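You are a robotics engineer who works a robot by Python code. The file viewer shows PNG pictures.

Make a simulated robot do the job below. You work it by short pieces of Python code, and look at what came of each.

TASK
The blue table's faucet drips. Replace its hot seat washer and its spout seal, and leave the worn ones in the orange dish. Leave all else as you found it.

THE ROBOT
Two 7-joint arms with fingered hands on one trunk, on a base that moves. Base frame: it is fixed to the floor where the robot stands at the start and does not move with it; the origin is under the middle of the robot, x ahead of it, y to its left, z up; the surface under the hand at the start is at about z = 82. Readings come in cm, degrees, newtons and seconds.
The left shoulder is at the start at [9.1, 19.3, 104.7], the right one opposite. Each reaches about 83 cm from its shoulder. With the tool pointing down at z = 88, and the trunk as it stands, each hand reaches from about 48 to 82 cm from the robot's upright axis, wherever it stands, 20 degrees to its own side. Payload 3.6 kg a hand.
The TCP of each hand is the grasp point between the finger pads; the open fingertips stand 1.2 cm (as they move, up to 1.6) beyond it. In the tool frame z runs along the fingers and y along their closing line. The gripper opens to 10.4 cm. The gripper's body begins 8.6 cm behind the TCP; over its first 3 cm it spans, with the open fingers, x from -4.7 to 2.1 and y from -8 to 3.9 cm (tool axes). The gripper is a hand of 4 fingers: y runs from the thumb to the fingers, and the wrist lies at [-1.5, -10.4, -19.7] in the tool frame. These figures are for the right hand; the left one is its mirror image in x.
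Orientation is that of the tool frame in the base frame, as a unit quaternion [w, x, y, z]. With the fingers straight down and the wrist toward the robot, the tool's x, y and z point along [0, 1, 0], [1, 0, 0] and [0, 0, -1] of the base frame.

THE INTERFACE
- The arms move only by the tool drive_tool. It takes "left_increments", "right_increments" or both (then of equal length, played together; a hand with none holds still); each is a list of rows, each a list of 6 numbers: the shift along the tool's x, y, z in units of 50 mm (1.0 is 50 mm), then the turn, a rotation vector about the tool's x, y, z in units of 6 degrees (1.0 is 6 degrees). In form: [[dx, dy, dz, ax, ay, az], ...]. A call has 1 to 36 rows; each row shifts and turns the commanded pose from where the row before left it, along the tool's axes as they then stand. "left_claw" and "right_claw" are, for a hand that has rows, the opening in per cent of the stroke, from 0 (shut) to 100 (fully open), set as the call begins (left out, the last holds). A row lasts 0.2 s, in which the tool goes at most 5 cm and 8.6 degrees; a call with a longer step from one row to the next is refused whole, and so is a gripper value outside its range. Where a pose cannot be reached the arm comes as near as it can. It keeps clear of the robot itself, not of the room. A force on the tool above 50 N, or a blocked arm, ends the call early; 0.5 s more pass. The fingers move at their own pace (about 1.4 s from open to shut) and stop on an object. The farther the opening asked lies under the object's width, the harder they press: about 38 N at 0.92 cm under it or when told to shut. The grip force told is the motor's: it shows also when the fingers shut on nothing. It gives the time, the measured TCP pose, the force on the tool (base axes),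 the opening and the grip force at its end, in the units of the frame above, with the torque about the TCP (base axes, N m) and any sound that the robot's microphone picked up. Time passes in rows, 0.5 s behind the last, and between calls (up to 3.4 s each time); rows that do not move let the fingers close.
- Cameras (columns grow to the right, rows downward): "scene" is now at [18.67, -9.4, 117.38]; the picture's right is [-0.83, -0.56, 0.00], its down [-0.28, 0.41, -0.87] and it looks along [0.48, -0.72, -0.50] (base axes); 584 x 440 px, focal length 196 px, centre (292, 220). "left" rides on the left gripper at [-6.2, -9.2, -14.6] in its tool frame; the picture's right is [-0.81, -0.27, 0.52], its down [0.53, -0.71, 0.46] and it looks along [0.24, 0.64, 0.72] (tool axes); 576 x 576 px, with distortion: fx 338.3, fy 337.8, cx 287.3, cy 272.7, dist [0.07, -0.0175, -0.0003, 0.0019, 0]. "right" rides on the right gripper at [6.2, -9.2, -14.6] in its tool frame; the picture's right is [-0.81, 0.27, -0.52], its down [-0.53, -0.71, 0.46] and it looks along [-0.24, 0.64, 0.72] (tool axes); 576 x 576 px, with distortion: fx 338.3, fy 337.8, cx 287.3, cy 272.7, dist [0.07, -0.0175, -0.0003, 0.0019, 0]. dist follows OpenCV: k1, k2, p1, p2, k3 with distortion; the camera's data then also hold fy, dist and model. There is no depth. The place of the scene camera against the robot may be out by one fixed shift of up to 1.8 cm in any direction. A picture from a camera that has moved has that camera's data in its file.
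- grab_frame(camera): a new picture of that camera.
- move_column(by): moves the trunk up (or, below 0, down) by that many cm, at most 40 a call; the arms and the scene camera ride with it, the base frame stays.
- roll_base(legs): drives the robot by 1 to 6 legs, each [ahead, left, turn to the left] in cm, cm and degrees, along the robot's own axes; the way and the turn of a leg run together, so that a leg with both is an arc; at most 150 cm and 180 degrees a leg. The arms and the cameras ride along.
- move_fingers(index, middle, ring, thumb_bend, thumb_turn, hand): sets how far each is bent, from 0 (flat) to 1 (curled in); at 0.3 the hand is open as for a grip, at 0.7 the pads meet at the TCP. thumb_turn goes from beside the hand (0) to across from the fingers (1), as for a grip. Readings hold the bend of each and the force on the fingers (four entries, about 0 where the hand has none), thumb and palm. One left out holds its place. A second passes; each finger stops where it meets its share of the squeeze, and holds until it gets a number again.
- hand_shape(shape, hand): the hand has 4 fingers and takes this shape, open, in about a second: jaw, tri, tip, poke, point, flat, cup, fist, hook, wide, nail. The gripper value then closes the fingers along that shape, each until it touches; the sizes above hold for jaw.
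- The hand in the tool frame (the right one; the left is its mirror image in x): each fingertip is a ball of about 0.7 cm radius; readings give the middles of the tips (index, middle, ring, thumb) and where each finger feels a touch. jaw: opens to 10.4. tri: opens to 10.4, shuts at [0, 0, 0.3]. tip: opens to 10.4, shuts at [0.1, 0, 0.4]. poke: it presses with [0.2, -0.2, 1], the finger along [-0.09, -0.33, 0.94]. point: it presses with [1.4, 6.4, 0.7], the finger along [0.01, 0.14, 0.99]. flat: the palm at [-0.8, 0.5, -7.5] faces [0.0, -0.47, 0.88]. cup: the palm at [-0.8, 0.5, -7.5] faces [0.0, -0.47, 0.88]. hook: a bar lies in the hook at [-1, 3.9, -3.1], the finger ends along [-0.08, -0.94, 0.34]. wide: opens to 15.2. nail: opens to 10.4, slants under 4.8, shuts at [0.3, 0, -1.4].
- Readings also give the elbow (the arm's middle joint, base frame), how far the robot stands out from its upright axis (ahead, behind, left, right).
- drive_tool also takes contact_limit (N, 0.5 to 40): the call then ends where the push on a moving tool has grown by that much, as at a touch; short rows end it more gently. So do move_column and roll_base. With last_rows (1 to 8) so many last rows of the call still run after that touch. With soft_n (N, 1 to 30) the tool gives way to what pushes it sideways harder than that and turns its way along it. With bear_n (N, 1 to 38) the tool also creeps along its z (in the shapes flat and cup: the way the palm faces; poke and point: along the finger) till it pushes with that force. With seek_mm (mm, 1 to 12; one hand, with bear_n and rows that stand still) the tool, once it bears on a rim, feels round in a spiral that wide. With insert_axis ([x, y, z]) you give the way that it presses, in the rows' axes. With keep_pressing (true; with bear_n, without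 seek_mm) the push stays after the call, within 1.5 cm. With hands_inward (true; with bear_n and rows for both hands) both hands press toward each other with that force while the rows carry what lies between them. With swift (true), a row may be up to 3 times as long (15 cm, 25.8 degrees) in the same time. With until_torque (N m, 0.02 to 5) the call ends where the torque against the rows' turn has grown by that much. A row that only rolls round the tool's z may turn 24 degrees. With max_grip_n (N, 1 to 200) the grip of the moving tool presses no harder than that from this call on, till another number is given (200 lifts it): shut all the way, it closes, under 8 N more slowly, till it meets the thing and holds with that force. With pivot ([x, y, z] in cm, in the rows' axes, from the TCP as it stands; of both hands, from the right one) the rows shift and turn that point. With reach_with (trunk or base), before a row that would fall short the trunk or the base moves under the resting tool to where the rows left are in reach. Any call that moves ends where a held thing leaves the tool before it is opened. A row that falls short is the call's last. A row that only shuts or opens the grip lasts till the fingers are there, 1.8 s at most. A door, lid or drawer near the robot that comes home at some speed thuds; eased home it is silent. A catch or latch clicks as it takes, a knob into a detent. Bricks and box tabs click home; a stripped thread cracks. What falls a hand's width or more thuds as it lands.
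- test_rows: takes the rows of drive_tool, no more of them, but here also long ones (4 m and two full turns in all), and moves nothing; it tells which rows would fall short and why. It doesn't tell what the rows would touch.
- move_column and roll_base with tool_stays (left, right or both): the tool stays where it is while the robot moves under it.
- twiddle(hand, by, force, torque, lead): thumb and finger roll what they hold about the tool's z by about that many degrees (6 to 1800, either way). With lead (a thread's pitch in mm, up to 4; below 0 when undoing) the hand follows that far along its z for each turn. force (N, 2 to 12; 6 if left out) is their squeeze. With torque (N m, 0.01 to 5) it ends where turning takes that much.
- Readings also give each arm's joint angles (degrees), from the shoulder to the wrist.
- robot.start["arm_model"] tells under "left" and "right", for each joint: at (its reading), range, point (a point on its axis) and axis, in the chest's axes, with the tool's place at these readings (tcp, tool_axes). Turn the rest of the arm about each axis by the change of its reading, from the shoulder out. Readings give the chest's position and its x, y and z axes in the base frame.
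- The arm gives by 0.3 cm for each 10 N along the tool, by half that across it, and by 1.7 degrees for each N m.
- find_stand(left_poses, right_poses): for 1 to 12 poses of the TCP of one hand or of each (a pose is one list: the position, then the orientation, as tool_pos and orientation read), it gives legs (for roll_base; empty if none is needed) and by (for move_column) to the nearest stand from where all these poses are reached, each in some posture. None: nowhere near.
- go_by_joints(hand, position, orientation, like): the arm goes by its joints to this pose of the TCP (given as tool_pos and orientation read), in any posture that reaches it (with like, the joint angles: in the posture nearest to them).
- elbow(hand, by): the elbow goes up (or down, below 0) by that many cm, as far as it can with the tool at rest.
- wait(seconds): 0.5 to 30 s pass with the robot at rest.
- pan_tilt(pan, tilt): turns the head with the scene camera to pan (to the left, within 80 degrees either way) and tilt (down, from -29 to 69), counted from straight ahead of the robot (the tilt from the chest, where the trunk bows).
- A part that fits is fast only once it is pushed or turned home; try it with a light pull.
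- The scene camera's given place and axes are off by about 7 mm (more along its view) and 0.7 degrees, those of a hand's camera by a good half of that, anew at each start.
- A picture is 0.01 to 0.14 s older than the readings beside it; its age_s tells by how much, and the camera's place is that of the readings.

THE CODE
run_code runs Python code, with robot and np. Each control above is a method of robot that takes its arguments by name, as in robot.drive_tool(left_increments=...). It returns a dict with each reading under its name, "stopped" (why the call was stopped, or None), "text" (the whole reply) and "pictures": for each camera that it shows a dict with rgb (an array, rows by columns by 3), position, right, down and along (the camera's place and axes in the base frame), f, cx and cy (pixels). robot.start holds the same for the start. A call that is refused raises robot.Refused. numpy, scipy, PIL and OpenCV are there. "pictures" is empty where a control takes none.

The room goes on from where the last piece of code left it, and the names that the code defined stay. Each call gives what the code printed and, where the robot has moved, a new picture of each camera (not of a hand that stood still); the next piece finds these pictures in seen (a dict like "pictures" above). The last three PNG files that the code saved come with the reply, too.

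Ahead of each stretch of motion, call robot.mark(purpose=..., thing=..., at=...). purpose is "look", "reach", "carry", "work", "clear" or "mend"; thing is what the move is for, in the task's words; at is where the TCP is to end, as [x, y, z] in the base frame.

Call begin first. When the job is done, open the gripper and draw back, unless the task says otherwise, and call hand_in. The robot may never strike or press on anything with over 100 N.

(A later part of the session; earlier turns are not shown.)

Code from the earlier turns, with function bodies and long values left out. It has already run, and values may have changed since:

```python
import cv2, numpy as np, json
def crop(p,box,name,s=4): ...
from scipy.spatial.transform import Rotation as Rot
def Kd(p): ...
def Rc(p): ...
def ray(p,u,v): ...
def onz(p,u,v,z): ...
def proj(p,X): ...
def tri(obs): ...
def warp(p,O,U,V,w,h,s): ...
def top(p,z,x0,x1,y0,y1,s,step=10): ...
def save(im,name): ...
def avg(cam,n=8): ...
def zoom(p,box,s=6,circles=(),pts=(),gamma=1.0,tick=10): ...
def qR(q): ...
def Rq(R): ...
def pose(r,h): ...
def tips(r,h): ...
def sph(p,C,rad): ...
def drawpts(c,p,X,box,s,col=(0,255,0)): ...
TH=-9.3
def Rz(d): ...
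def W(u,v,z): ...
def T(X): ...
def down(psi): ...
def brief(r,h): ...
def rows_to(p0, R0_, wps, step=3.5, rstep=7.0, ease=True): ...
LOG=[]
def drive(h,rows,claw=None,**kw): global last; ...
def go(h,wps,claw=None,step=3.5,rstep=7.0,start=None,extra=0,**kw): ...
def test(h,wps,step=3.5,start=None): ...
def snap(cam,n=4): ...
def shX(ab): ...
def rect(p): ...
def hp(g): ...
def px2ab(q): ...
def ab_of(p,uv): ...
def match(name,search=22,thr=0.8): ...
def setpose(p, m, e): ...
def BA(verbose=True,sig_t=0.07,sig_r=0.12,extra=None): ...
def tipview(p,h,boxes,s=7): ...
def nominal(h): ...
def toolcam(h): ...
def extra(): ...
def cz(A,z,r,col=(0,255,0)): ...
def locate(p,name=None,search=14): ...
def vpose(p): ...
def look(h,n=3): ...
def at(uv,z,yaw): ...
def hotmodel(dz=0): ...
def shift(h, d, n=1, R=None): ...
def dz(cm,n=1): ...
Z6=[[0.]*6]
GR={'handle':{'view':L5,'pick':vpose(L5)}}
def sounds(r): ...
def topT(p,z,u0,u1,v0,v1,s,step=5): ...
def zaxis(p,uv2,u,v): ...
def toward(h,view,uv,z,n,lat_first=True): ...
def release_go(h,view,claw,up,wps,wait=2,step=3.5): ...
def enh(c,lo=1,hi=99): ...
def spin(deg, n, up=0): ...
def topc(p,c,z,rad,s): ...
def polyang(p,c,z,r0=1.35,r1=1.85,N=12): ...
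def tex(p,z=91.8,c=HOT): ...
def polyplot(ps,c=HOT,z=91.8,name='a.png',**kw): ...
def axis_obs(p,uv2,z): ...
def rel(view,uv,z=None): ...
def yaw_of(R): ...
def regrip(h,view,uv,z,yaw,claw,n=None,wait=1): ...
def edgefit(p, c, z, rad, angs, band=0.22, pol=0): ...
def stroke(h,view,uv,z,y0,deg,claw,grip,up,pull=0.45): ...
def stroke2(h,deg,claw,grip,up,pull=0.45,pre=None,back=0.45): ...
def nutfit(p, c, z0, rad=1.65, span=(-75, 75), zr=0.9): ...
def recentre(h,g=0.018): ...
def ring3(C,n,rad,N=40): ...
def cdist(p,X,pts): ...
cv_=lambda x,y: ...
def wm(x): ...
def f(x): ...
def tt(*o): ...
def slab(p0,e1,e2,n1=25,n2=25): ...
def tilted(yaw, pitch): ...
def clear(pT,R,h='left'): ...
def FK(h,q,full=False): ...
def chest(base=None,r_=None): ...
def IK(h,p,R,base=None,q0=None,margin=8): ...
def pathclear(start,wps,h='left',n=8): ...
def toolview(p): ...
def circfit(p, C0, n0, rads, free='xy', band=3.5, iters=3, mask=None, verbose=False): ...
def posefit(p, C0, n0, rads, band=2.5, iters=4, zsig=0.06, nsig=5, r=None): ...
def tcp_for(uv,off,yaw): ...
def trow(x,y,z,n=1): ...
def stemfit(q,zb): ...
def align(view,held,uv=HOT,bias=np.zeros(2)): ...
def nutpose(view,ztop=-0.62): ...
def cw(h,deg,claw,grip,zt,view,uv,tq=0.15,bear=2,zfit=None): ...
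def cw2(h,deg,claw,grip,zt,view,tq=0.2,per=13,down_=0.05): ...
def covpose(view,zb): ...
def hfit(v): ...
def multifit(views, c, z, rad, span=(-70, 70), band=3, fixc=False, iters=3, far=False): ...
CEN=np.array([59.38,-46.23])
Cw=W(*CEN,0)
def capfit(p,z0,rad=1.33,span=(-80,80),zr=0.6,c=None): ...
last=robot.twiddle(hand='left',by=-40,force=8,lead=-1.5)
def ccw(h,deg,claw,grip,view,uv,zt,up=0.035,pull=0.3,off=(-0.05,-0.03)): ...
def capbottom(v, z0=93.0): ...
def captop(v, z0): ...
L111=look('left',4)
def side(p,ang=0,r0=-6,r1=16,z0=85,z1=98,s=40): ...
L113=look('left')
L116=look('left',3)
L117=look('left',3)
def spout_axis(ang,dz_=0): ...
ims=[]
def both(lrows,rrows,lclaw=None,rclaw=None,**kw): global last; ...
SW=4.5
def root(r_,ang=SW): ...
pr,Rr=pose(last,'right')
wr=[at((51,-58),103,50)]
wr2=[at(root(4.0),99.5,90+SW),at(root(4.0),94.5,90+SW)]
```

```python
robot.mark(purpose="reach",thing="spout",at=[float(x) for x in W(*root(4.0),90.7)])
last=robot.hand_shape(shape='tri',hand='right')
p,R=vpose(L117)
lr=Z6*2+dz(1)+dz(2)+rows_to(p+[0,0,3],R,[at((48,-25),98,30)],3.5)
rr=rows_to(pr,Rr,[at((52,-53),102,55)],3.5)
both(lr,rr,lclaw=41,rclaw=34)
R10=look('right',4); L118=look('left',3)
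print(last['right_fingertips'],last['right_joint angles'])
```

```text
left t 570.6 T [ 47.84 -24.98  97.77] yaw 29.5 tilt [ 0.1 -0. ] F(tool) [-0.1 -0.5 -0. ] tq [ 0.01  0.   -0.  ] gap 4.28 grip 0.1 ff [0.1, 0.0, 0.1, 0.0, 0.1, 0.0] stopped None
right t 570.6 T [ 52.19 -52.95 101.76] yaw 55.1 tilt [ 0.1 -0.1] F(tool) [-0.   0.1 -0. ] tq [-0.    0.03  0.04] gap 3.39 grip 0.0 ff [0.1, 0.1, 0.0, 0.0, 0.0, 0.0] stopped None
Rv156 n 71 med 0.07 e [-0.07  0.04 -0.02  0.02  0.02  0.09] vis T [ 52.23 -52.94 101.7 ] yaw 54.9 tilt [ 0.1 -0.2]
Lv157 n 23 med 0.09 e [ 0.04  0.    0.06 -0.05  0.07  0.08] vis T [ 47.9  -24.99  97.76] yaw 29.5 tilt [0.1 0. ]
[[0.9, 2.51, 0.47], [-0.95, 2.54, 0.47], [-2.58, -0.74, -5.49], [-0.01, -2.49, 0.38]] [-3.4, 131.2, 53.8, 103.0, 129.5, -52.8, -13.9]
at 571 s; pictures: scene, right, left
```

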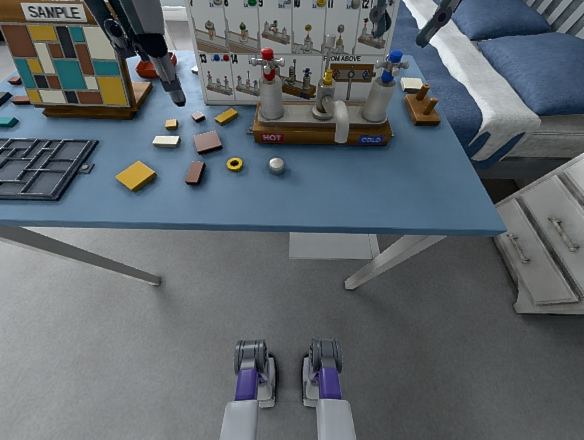

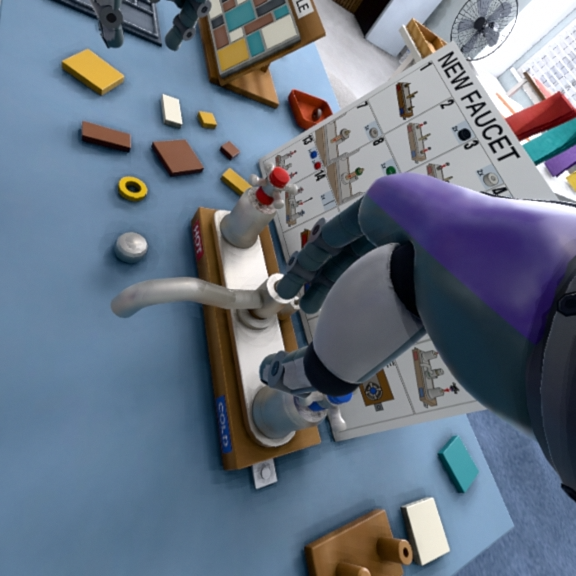

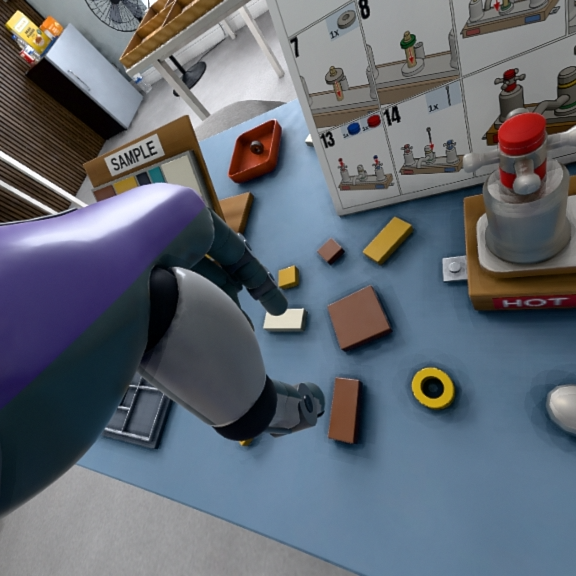

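```python
RG=3.7
go('right',[at(root(RG),99.8,90+SW),at(root(RG),93.6,90+SW)],start=vpose(R10))
R11=look('right',4); print(rel(R11,root(RG),90.34),last['right_joint angles'])
im=zoom(R11,(130,230,390,450),4,gamma=0.9,circles=[cz(Cw,92.2,1.6),cz(Cw,94.05,0.5)]); drawpts(im,R11,spout_axis(SW),(130,230),4); save(im,'a.png')
```

```text
right t 572.8 T [ 55.45 -46.53  93.93] yaw 94.6 tilt [-0.   0.3] F(tool) [-0.7 -0.8  0.8] tq [0.01 0.02 0.01] gap 3.39 grip 0.0 ff [0.1, 0.0, 0.1, 0.0, 0.0, 0.0] stopped None
Rv158 n 21 med 0.09 e [-0.08  0.07  0.11  0.02 -0.03  0.09] vis T [ 55.42 -46.48  93.87] yaw 94.5 tilt [-0.1  0.3]
[-0.27 -0.08  3.53] [-33.9, 143.8, 75.3, 81.3, 137.0, -67.7, -57.1]
at 573 s; pictures: scene, right, a.png
```

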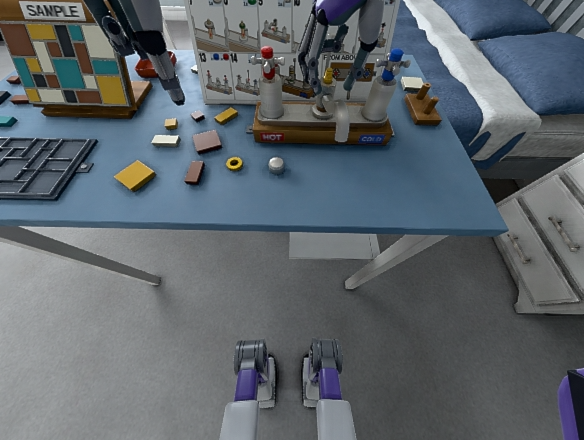

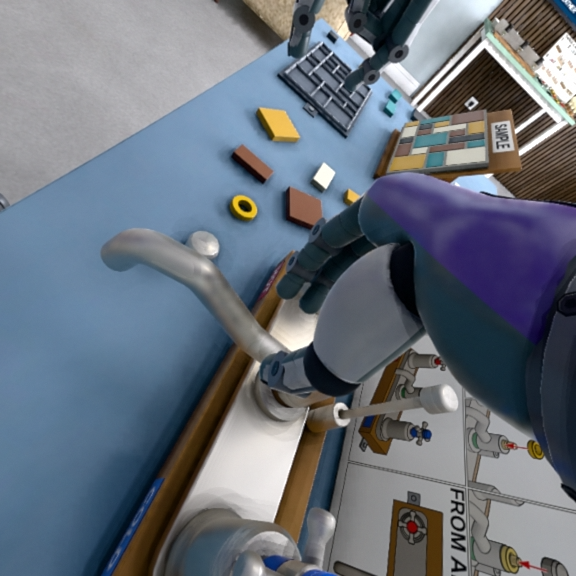

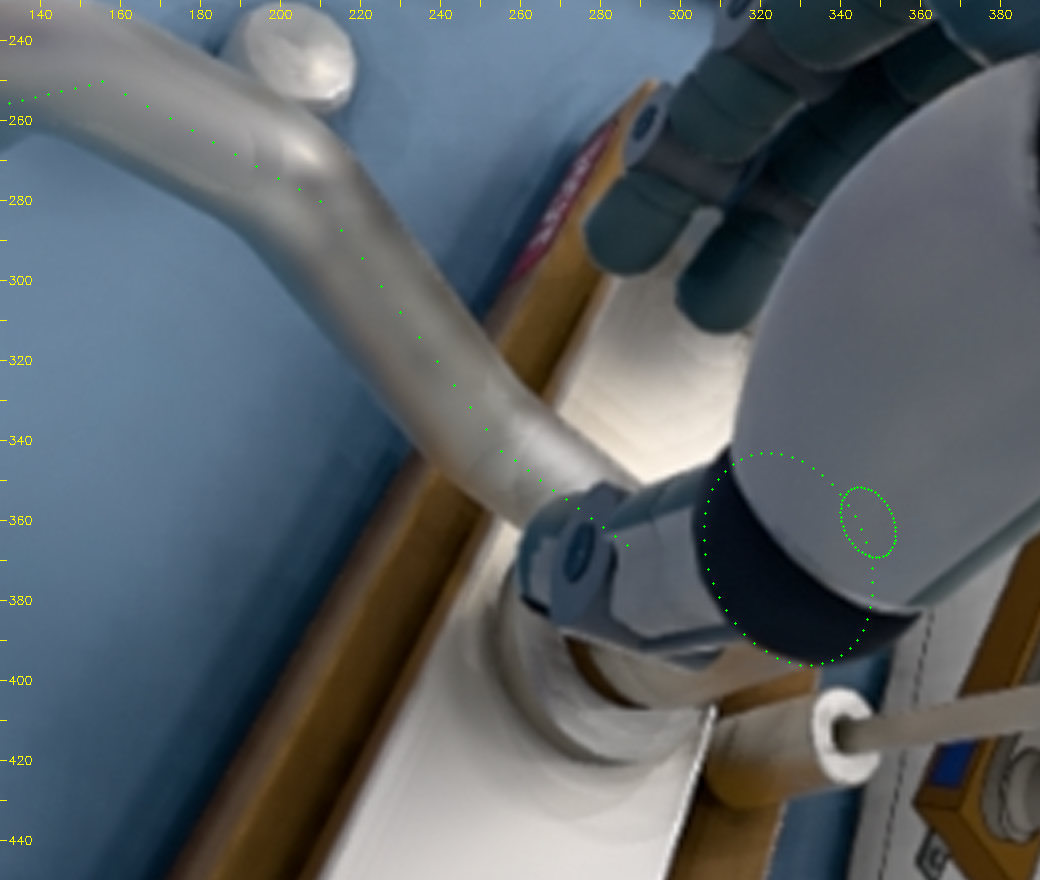

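```python
drive('right',trow(-0.14,-0.05,1.0)+trow(0,0,2.08,4),contact_limit=3)
R12=look('right',4); print(rel(R12,root(RG),90.34),last['right_joint angles'])
im=zoom(R12,(130,230,390,450),4,gamma=0.9,circles=[cz(Cw,92.2,1.6),cz(Cw,94.05,0.5)]); drawpts(im,R12,spout_axis(SW),(130,230),4); save(im,'a.png')
S=snap('scene',4); save(zoom(S,(280,10,390,150),7),'b.png')
```

```text
right t 574.4 T [ 55.61 -46.64  90.57] yaw 94.5 tilt [-0.   0.3] F(tool) [ 0.3 -0.6 -1.6] tq [ 0.01 -0.06  0.01] gap 3.39 grip 0.1 ff [0.1, 0.1, 0.7, 0.0, 0.0, 0.0] stopped None
Rv159 n 17 med 0.08 e [-0.07  0.01  0.13  0.03  0.02  0.17] vis T [ 55.61 -46.56  90.61] yaw 94.5 tilt [-0.1  0.3]
[-0.09  0.03  0.27] [-36.9, 143.4, 74.1, 82.4, 135.7, -64.6, -58.7]
at 574 s; pictures: scene, right, a.png, b.png
```

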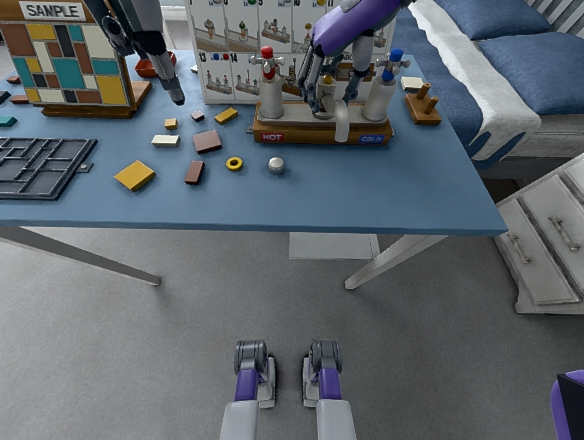

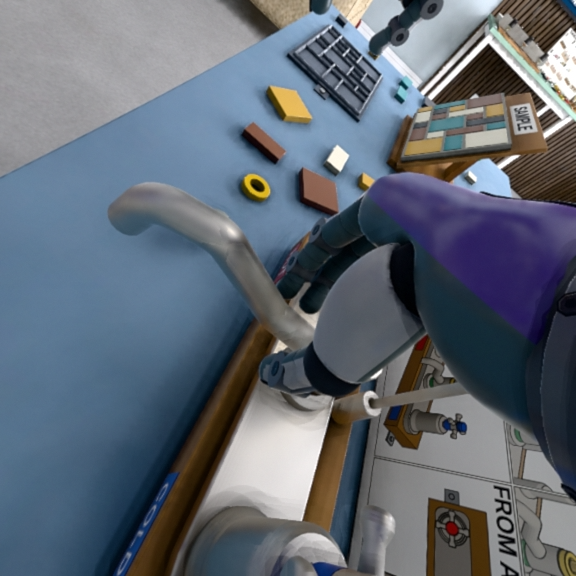

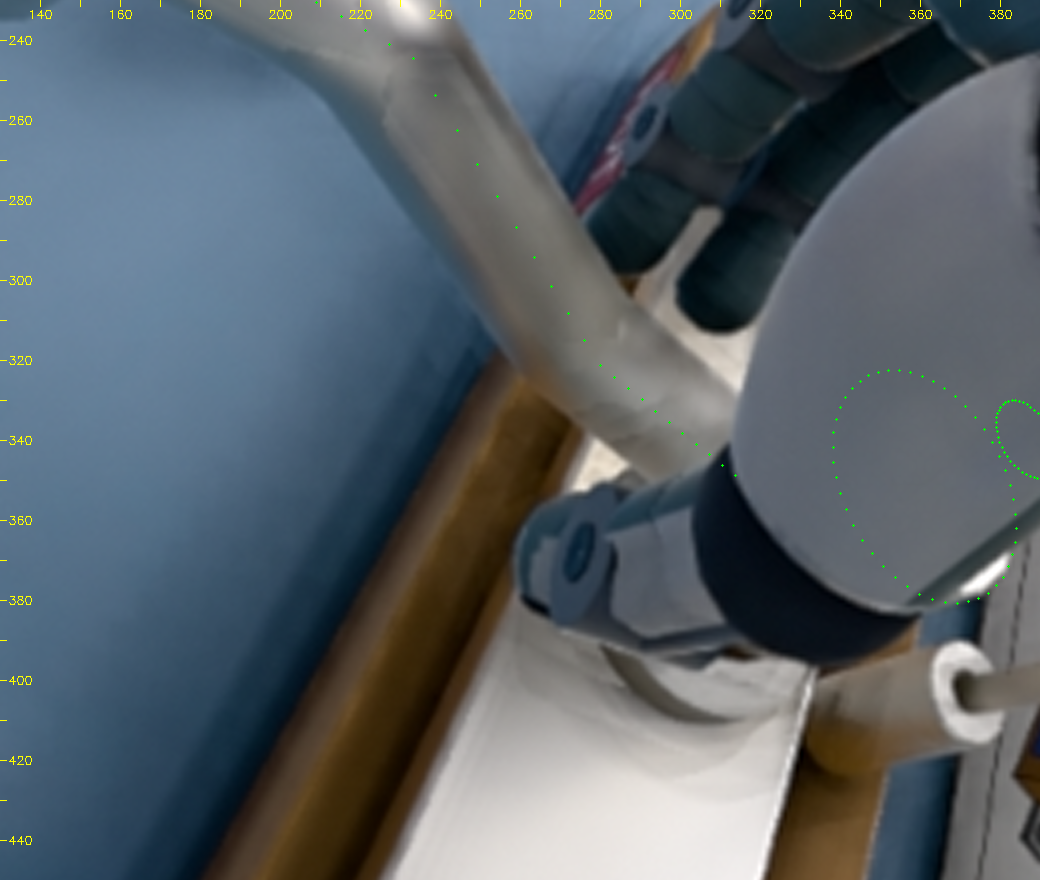

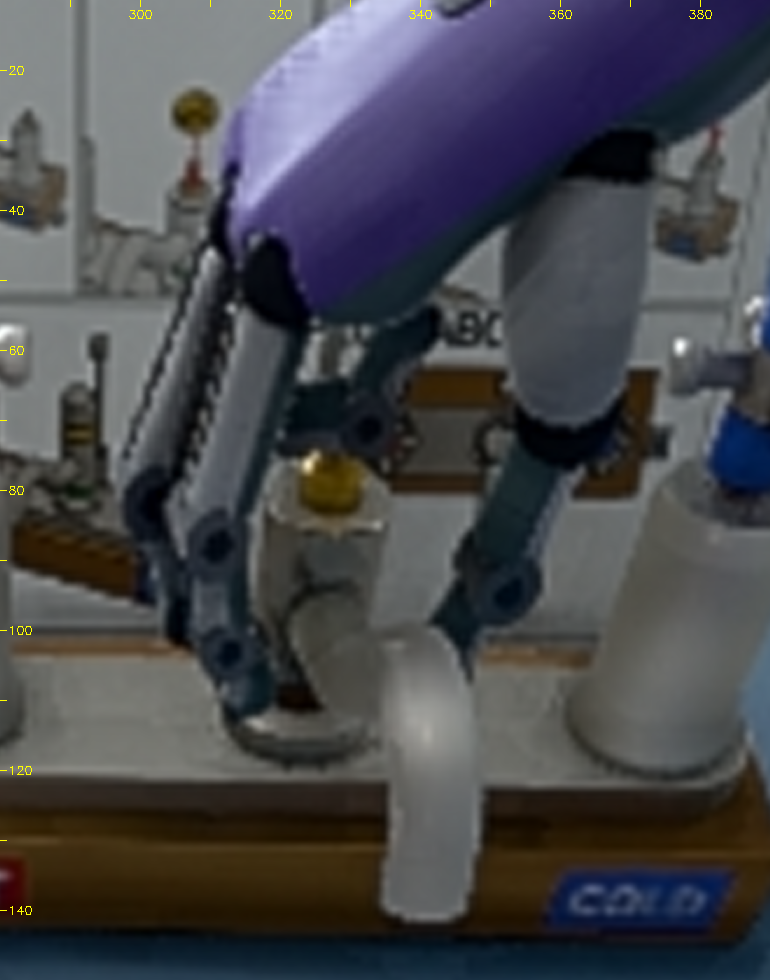

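```python
drive('right',trow(0,0,-0.13)+Z6*4,claw=0,max_grip_n=20)
R13=look('right',4); print(rel(R13,root(RG),90.34),last['right_touch'],last['right_fingertips'])
im=zoom(R13,(90,160,390,420),3,gamma=0.9,circles=[cz(Cw,92.2,1.6),cz(Cw,94.05,0.5)]); drawpts(im,R13,spout_axis(SW),(90,160),3)
im0=zoom(R12,(90,160,390,420),3,gamma=0.9); drawpts(im0,R12,spout_axis(SW),(90,160),3)
save(np.hstack([im0,im]),'a.png')
```

```text
right t 575.9 T [ 55.61 -46.8   90.62] yaw 94.6 tilt [-0.   0.3] F(tool) [-0.8  0.1 -0.1] tq [-0.01  0.03  0.  ] gap 1.36 grip 20.0 ff [9.1, 8.3, 0.0, 0.1, 17.4, 0.0] stopped None
Rv160 n 18 med 0.08 e [-0.02 -0.07  0.19  0.16  0.06  0.1 ] vis T [ 55.58 -46.67  90.72] yaw 94.5 tilt [-0.   0.3]
[-0.12  0.14  0.38] [[0.88, 0.99, 0.35], [-0.86, 1.01, 0.41], None, [0.08, -0.85, 0.25]] [[0.87, 1.44, 0.39], [-0.86, 1.42, 0.32], [-2.48, -0.65, -5.94], [0.03, -1.33, 0.24]]
at 576 s; pictures: scene, right, a.png
```

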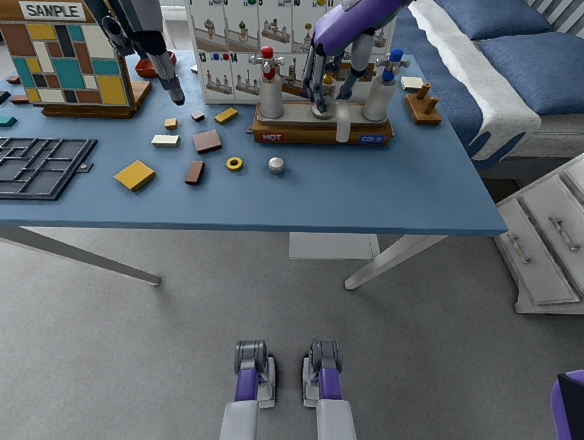

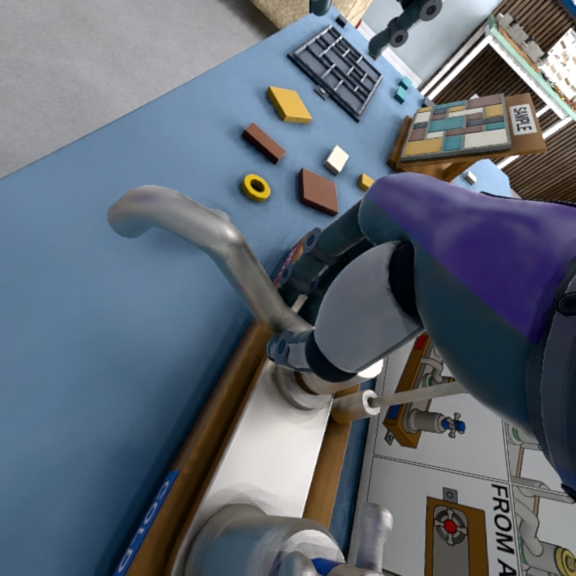

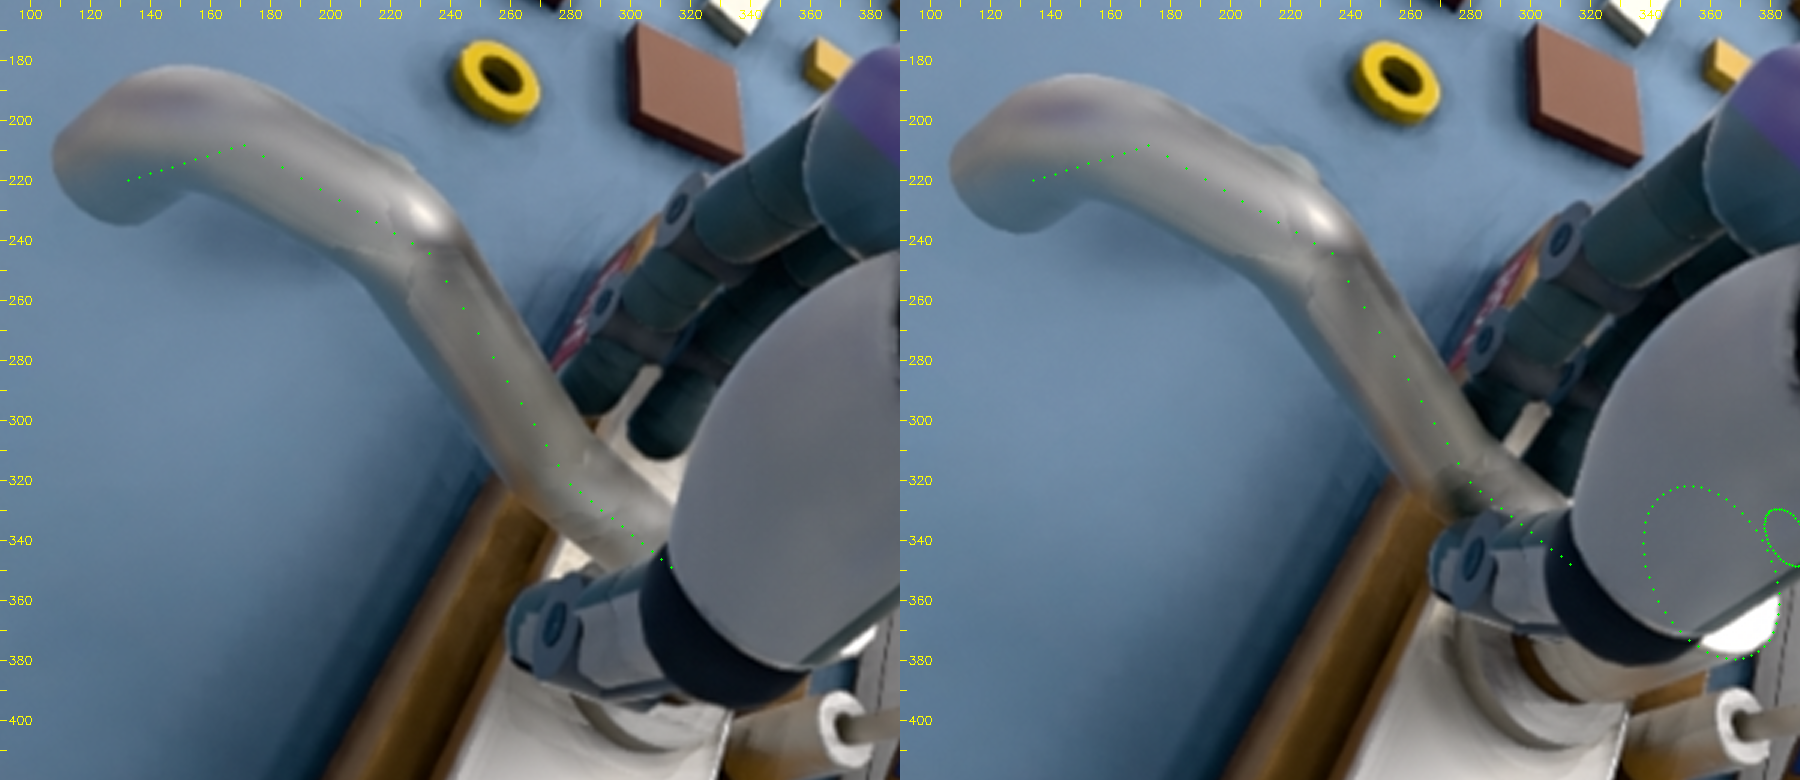

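```python
GR['spout']={'view':R13}
robot.mark(purpose="carry",thing="spout",at=[float(x) for x in W(38,-70,101)])
drive('right',dz(0.6,3)+dz(2.4,5),contact_limit=5); sounds(last)
R14=look('right',3); print(rel(R14,CEN),last['right_touch'])
save(np.hstack([zoom(toolview(x),(90,160,390,420),3,gamma=0.9) for x in (R13,R14)]),'a.png')
S=snap('scene',4); save(zoom(S,(280,10,390,150),7),'b.png')
```

```text
right t 577.8 T [ 55.61 -46.65  93.94] yaw 94.6 tilt [-0.   0.3] F(tool) [2.1 0.3 2.3] tq [-0.   -0.03  0.02] gap 1.36 grip 19.7 ff [9.9, 8.1, 0.0, 0.0, 17.9, 0.0] stopped None
Rv161 n 22 med 0.11 e [-0.04  0.09  0.05 -0.08  0.05  0.17] vis T [ 55.62 -46.64  93.87] yaw 94.4 tilt [-0.   0.2]
[-3.78  0.12 -0.  ] [[0.83, 1.03, 0.3], [-0.86, 1.01, 0.34], None, [0.09, -0.8, 0.3]]
at 578 s; pictures: scene, right, a.png, b.png
```

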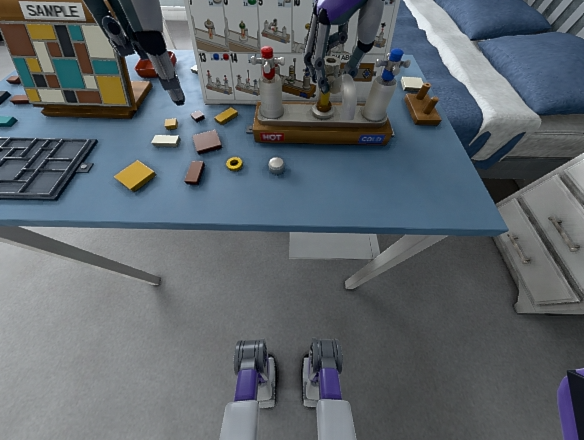

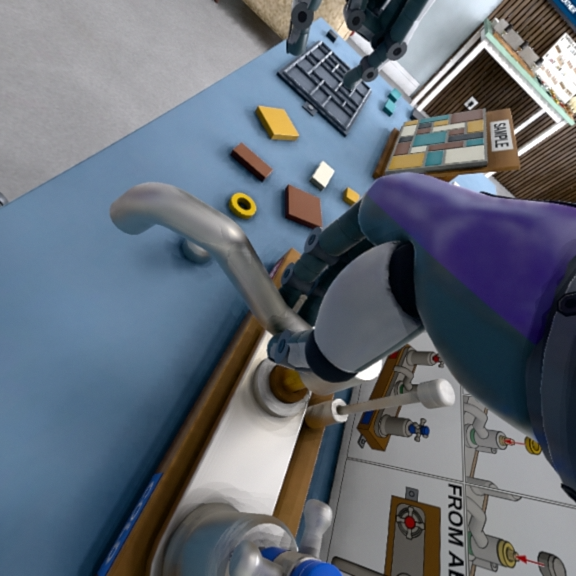

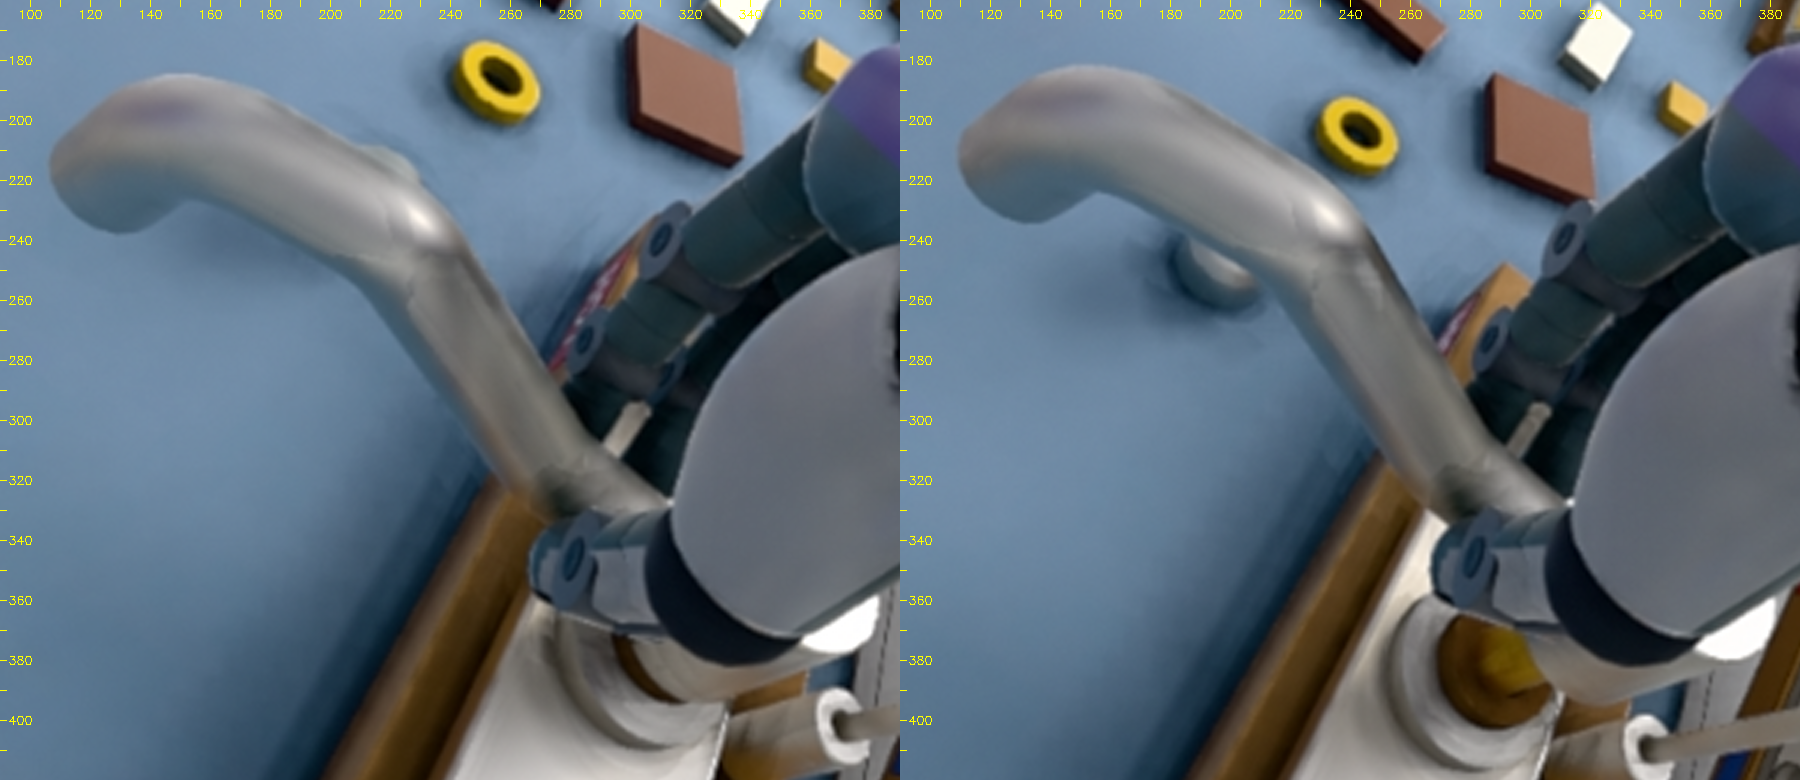

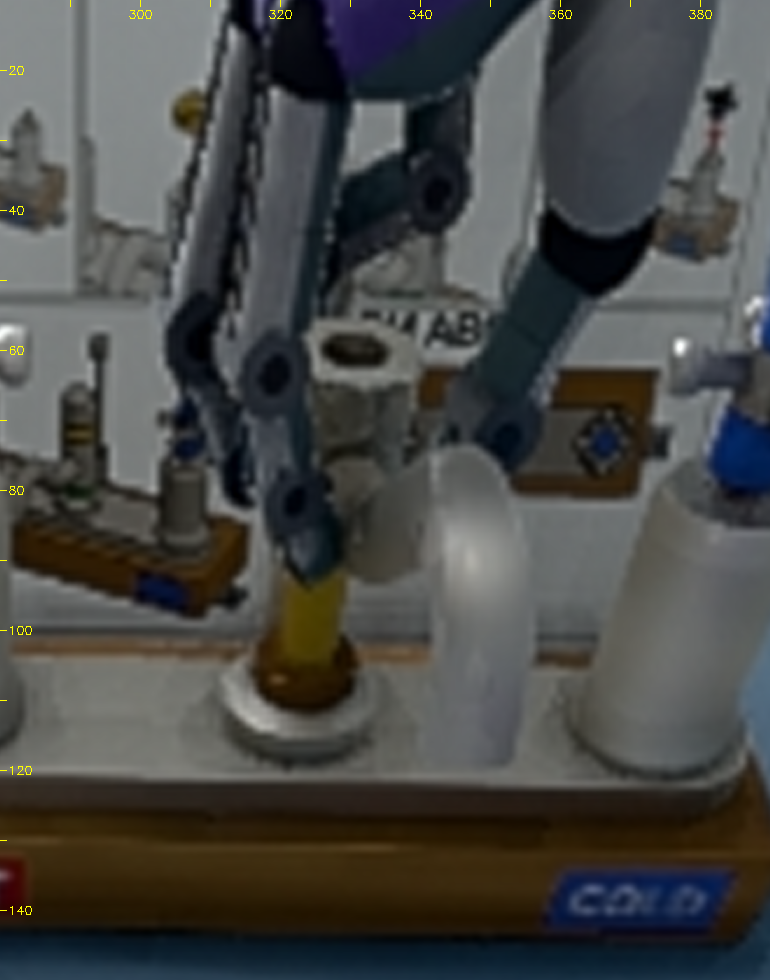

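```python
drive('right',trow(0.04,0,-0.5)+dz(3.3,6),contact_limit=5); sounds(last)
R15=look('right',4); print(rel(R15,CEN),last['right_touch']); GR['spout']['half']=R14; GR['spout']['held']=R15
save(np.hstack([zoom(toolview(x),(90,160,390,420),3,gamma=0.9) for x in (R13,R15)]),'a.png')
S=snap('scene',4); GR['spout']['scene']=S; save(zoom(S,(280,0,390,140),7),'b.png')
```

```text
right t 579.7 T [ 55.7  -46.75  97.86] yaw 94.6 tilt [0.1 0.4] F(tool) [0.4 0.8 1.8] tq [ 0.02 -0.06  0.01] gap 1.36 grip 20.3 ff [9.6, 9.3, 0.0, 0.0, 18.2, 0.0] stopped None
Rv162 n 22 med 0.10 e [-0.03  0.07  0.1  -0.06  0.09  0.13] vis T [ 55.63 -46.6   97.67] yaw 94.4 tilt [0.  0.3]
[-3.76  0.08  0.  ] [[0.85, 0.95, 0.23], [-0.9, 0.96, 0.36], None, [0.05, -0.86, 0.26]]
at 580 s; pictures: scene, right, a.png, b.png
```

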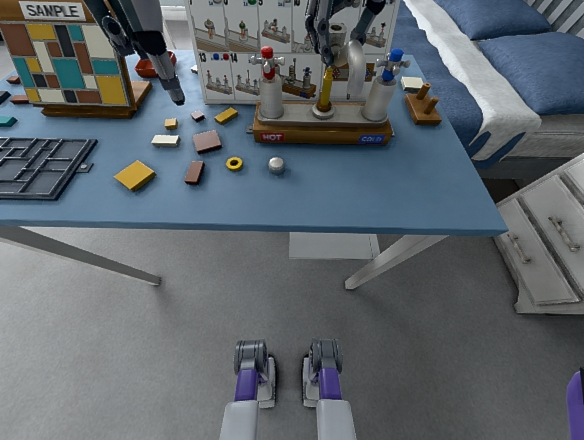

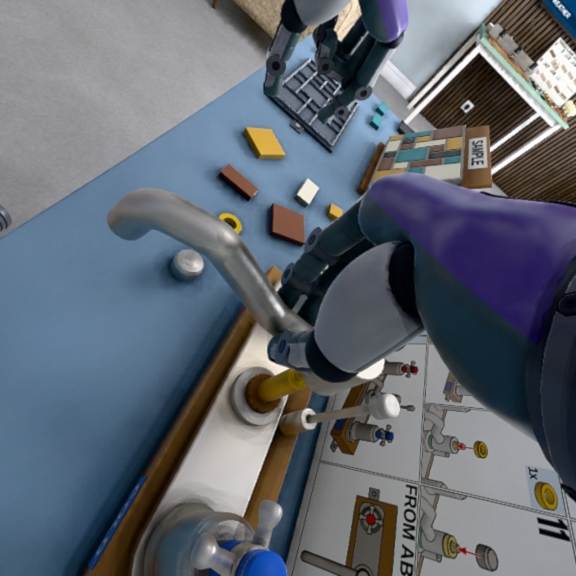

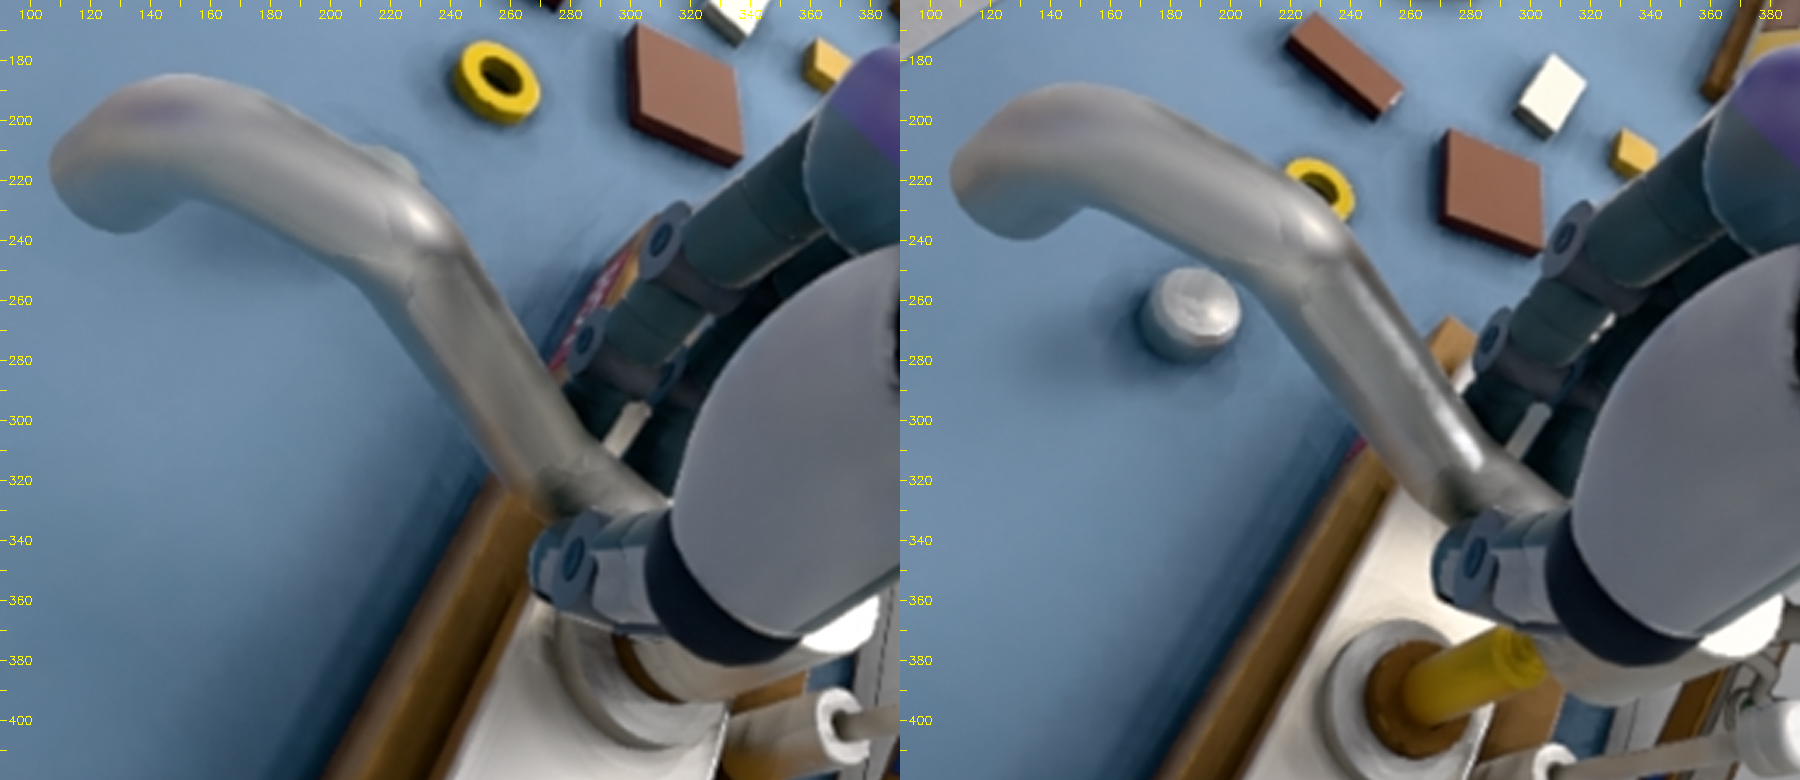

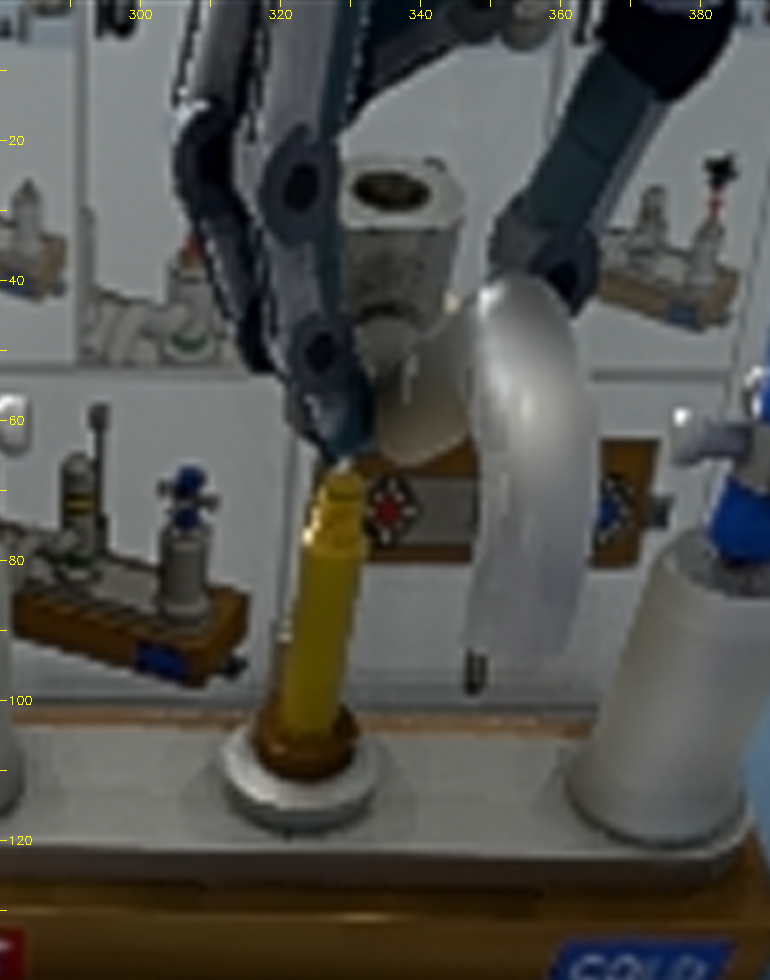

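```python
PC=np.array([-0.22,-0.05,-1.45])
def lean(yaw,th): return down(yaw)@Rot.from_euler('y',-th,degrees=True).as_matrix()
def atp(uv,z,R,P=PC): return (W(uv[0],uv[1],z)-R@P,R)
def pinch(view,P=PC): p,R=vpose(view); return T(p+R@P)
RL=lean(46,28)
wl=[atp((52,-36),100.5,lean(40,14)),atp((58.6,-45),99.0,RL),atp(CEN,97.5,RL),atp(CEN,95.5,RL)]
test('left',wl+[atp(CEN,88.1,RL)],step=5)
print(IK('left',*atp(CEN,88.1,RL)))
wr=[at((54.5,-48),100.5,92),at((46,-60),101.5,85),at((40,-71),101.5,78)]
test('right',wr,step=5); print(IK('right',*wr[-1]))
print(T(atp(CEN,88.1,RL)[0]),(Rz(-TH)@RL).round(2))
```

```text
every row is in reach
left fingertips at the last pose, as now bent (base frame): [[54.1, -53.9, 86.4], [49.6, -53.4, 90.5], [48.2, -52.1, 90.5], [49.4, -57.4, 86.5]]
(array([ 134.,    8., -100.,   95.,   53.,  -90.,  145.]), 0.0, array([ 40., -19., 108.]))
every row is in reach
right fingertips at the last pose, as now bent (base frame): [[27.6, -74.8, 101.0], [29.2, -75.4, 101.1], [30.1, -77.6, 108.0], [27.4, -77.6, 101.1]]
(array([-19.,  97.,  84., 104., 131., -93., -46.]), 0.0, array([ 15., -89., 108.]))
[ 59.76468115 -46.53197409  86.71644225] [[-0.64  0.69  0.34]
 [ 0.61  0.72 -0.33]
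 [-0.47  0.   -0.88]]
at 580 s; pictures: scene
```

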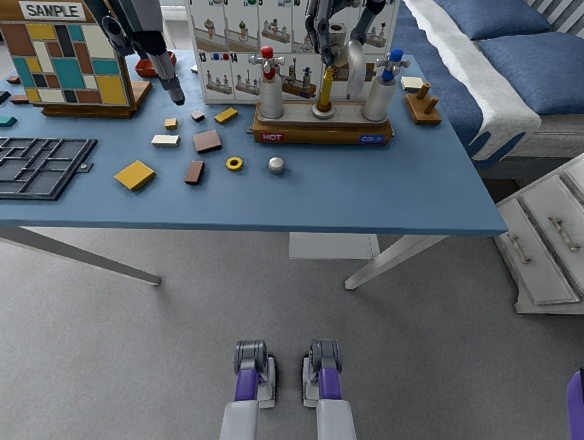

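```python
robot.mark(purpose="reach",thing="worn spout seal",at=[float(x) for x in atp(CEN,88.1,RL)[0]])
last=robot.hand_shape(shape='nail',hand='left')
pl,Rl=pose(last,'left'); pr,Rr=pose(last,'right')
lr=Z6*3+rows_to(pl,Rl,wl,3.2,6.5); rr=rows_to(pr,Rr,wr,3.0)
print(len(lr),len(rr))
both(lr,rr,lclaw=38)
L119=look('left',4); print(pinch(L119).round(2),last['left_fingertips'],last['left_joint angles'])
q=proj(L119,W(*CEN,91.0))
save(zoom(L119,(q[0]-100,q[1]-100,q[0]+70,q[1]+60),5,gamma=0.8,circles=[cz(Cw,88.2,1.4),cz(Cw,94.05,0.5),cz(Cw,87.4,1.9)]),'a.png')
```

```text
13 12
left t 583.8 T [ 60.16 -46.48  94.3 ] yaw 46.2 tilt [ 19.3 -18.7] F(tool) [-0.4  0.1 -0.7] tq [ 0.    0.01 -0.03] gap 4.04 grip 0.1 ff [0.0, 0.0, 0.0, 0.0, 0.0, 0.1] stopped None
right t 583.8 T [ 39.77 -70.7  101.34] yaw 77.7 tilt [0.  0.1] F(tool) [-0.4 -0.3  2.7] tq [ 0.02 -0.06  0.03] gap 1.35 grip 20.1 ff [8.8, 10.1, 0.0, 0.1, 18.3, 0.1] stopped None
Lv163 n 77 med 0.08 e [ 0.03  0.01  0.06  0.03  0.03 -0.02] vis T [ 60.17 -46.45  94.28] yaw 46.4 tilt [ 19.3 -18.5]
[ 59.79 -46.16  95.66] [[-0.15, 2.71, -1.39], [0.85, -0.36, -4.69], [2.53, -0.69, -5.52], [-0.08, -2.79, -1.54]] [142.5, 7.9, -98.2, 93.3, 62.0, -90.4, 141.0]
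at 584 s; pictures: scene, right, left, a.png
```

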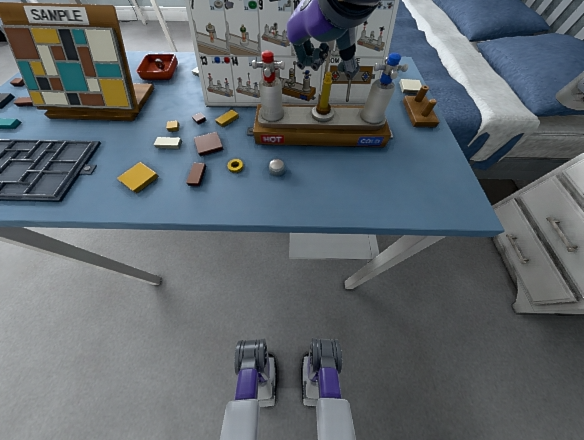

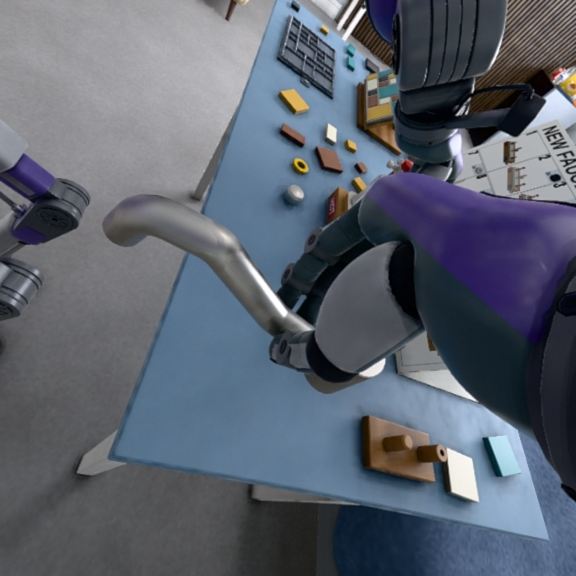

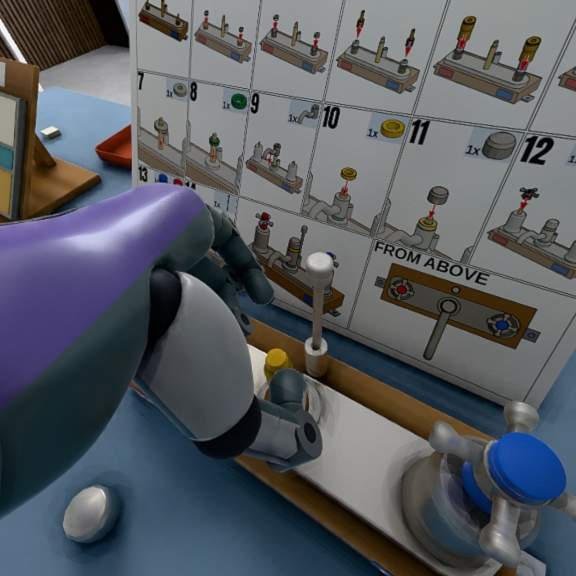

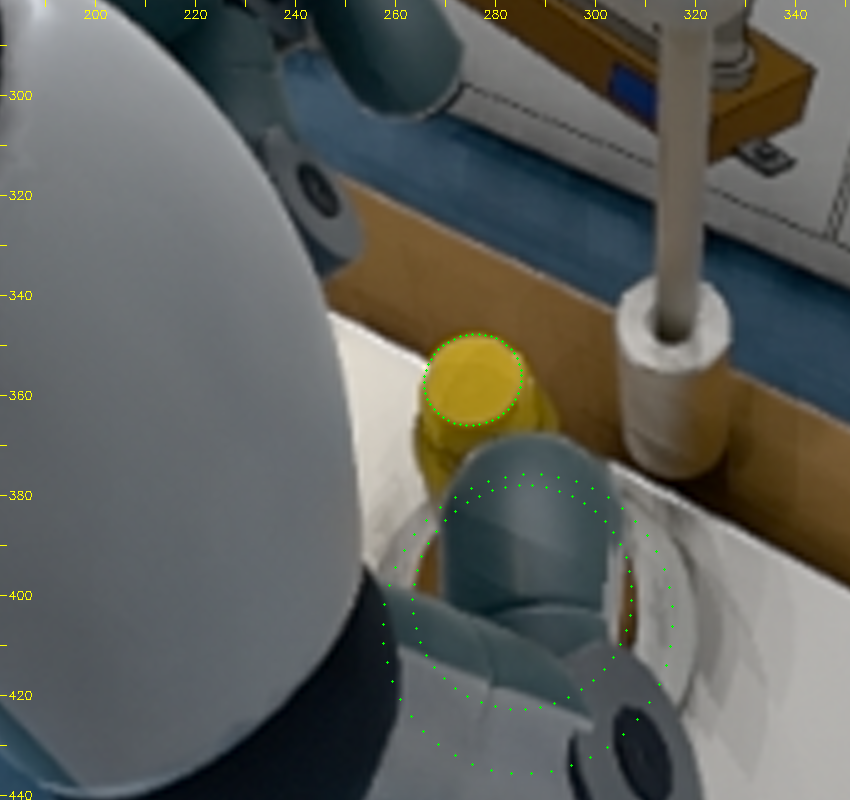

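```python
Rv_=vpose(L119)[1]
drive('left',shift('left',[-0.33,-0.06,-0.8],1,Rv_)+shift('left',[0,0,-6.1],8,Rv_),contact_limit=3); sounds(last)
L120=look('left',4); print(pinch(L120).round(2),last['left_touch'])
q=proj(L120,W(*CEN,89.0))
save(zoom(L120,(q[0]-90,q[1]-110,q[0]+70,q[1]+60),5,gamma=0.8,circles=[cz(Cw,88.2,1.4),cz(Cw,94.05,0.5),cz(Cw,87.4,1.9)]),'a.png')
S=snap('scene',4); save(zoom(S,(250,20,390,140),7),'b.png')
```

```text
left t 586.9 T [ 59.58 -46.38  87.3 ] yaw 46.2 tilt [ 19.3 -18.7] F(tool) [-0.8 -0.3  0.7] tq [-0.01 -0.   -0.02] gap 4.04 grip 0.0 ff [0.0, 0.0, 0.0, 0.0, 0.0, 0.0] stopped None
Lv164 n 50 med 0.08 e [ 0.14  0.06  0.   -0.09 -0.02 -0.05] vis T [ 59.62 -46.38  87.36] yaw 46.3 tilt [ 19.3 -18.6]
Traceback (most recent call last):
  File "code167", line 3, in <module>
    L120=look('left',4); print(pinch(L120).round(2),last['left_touch'])
                                                    ~~~~^^^^^^^^^^^^^^
KeyError: 'left_touch'
at 587 s; pictures: scene, left
```

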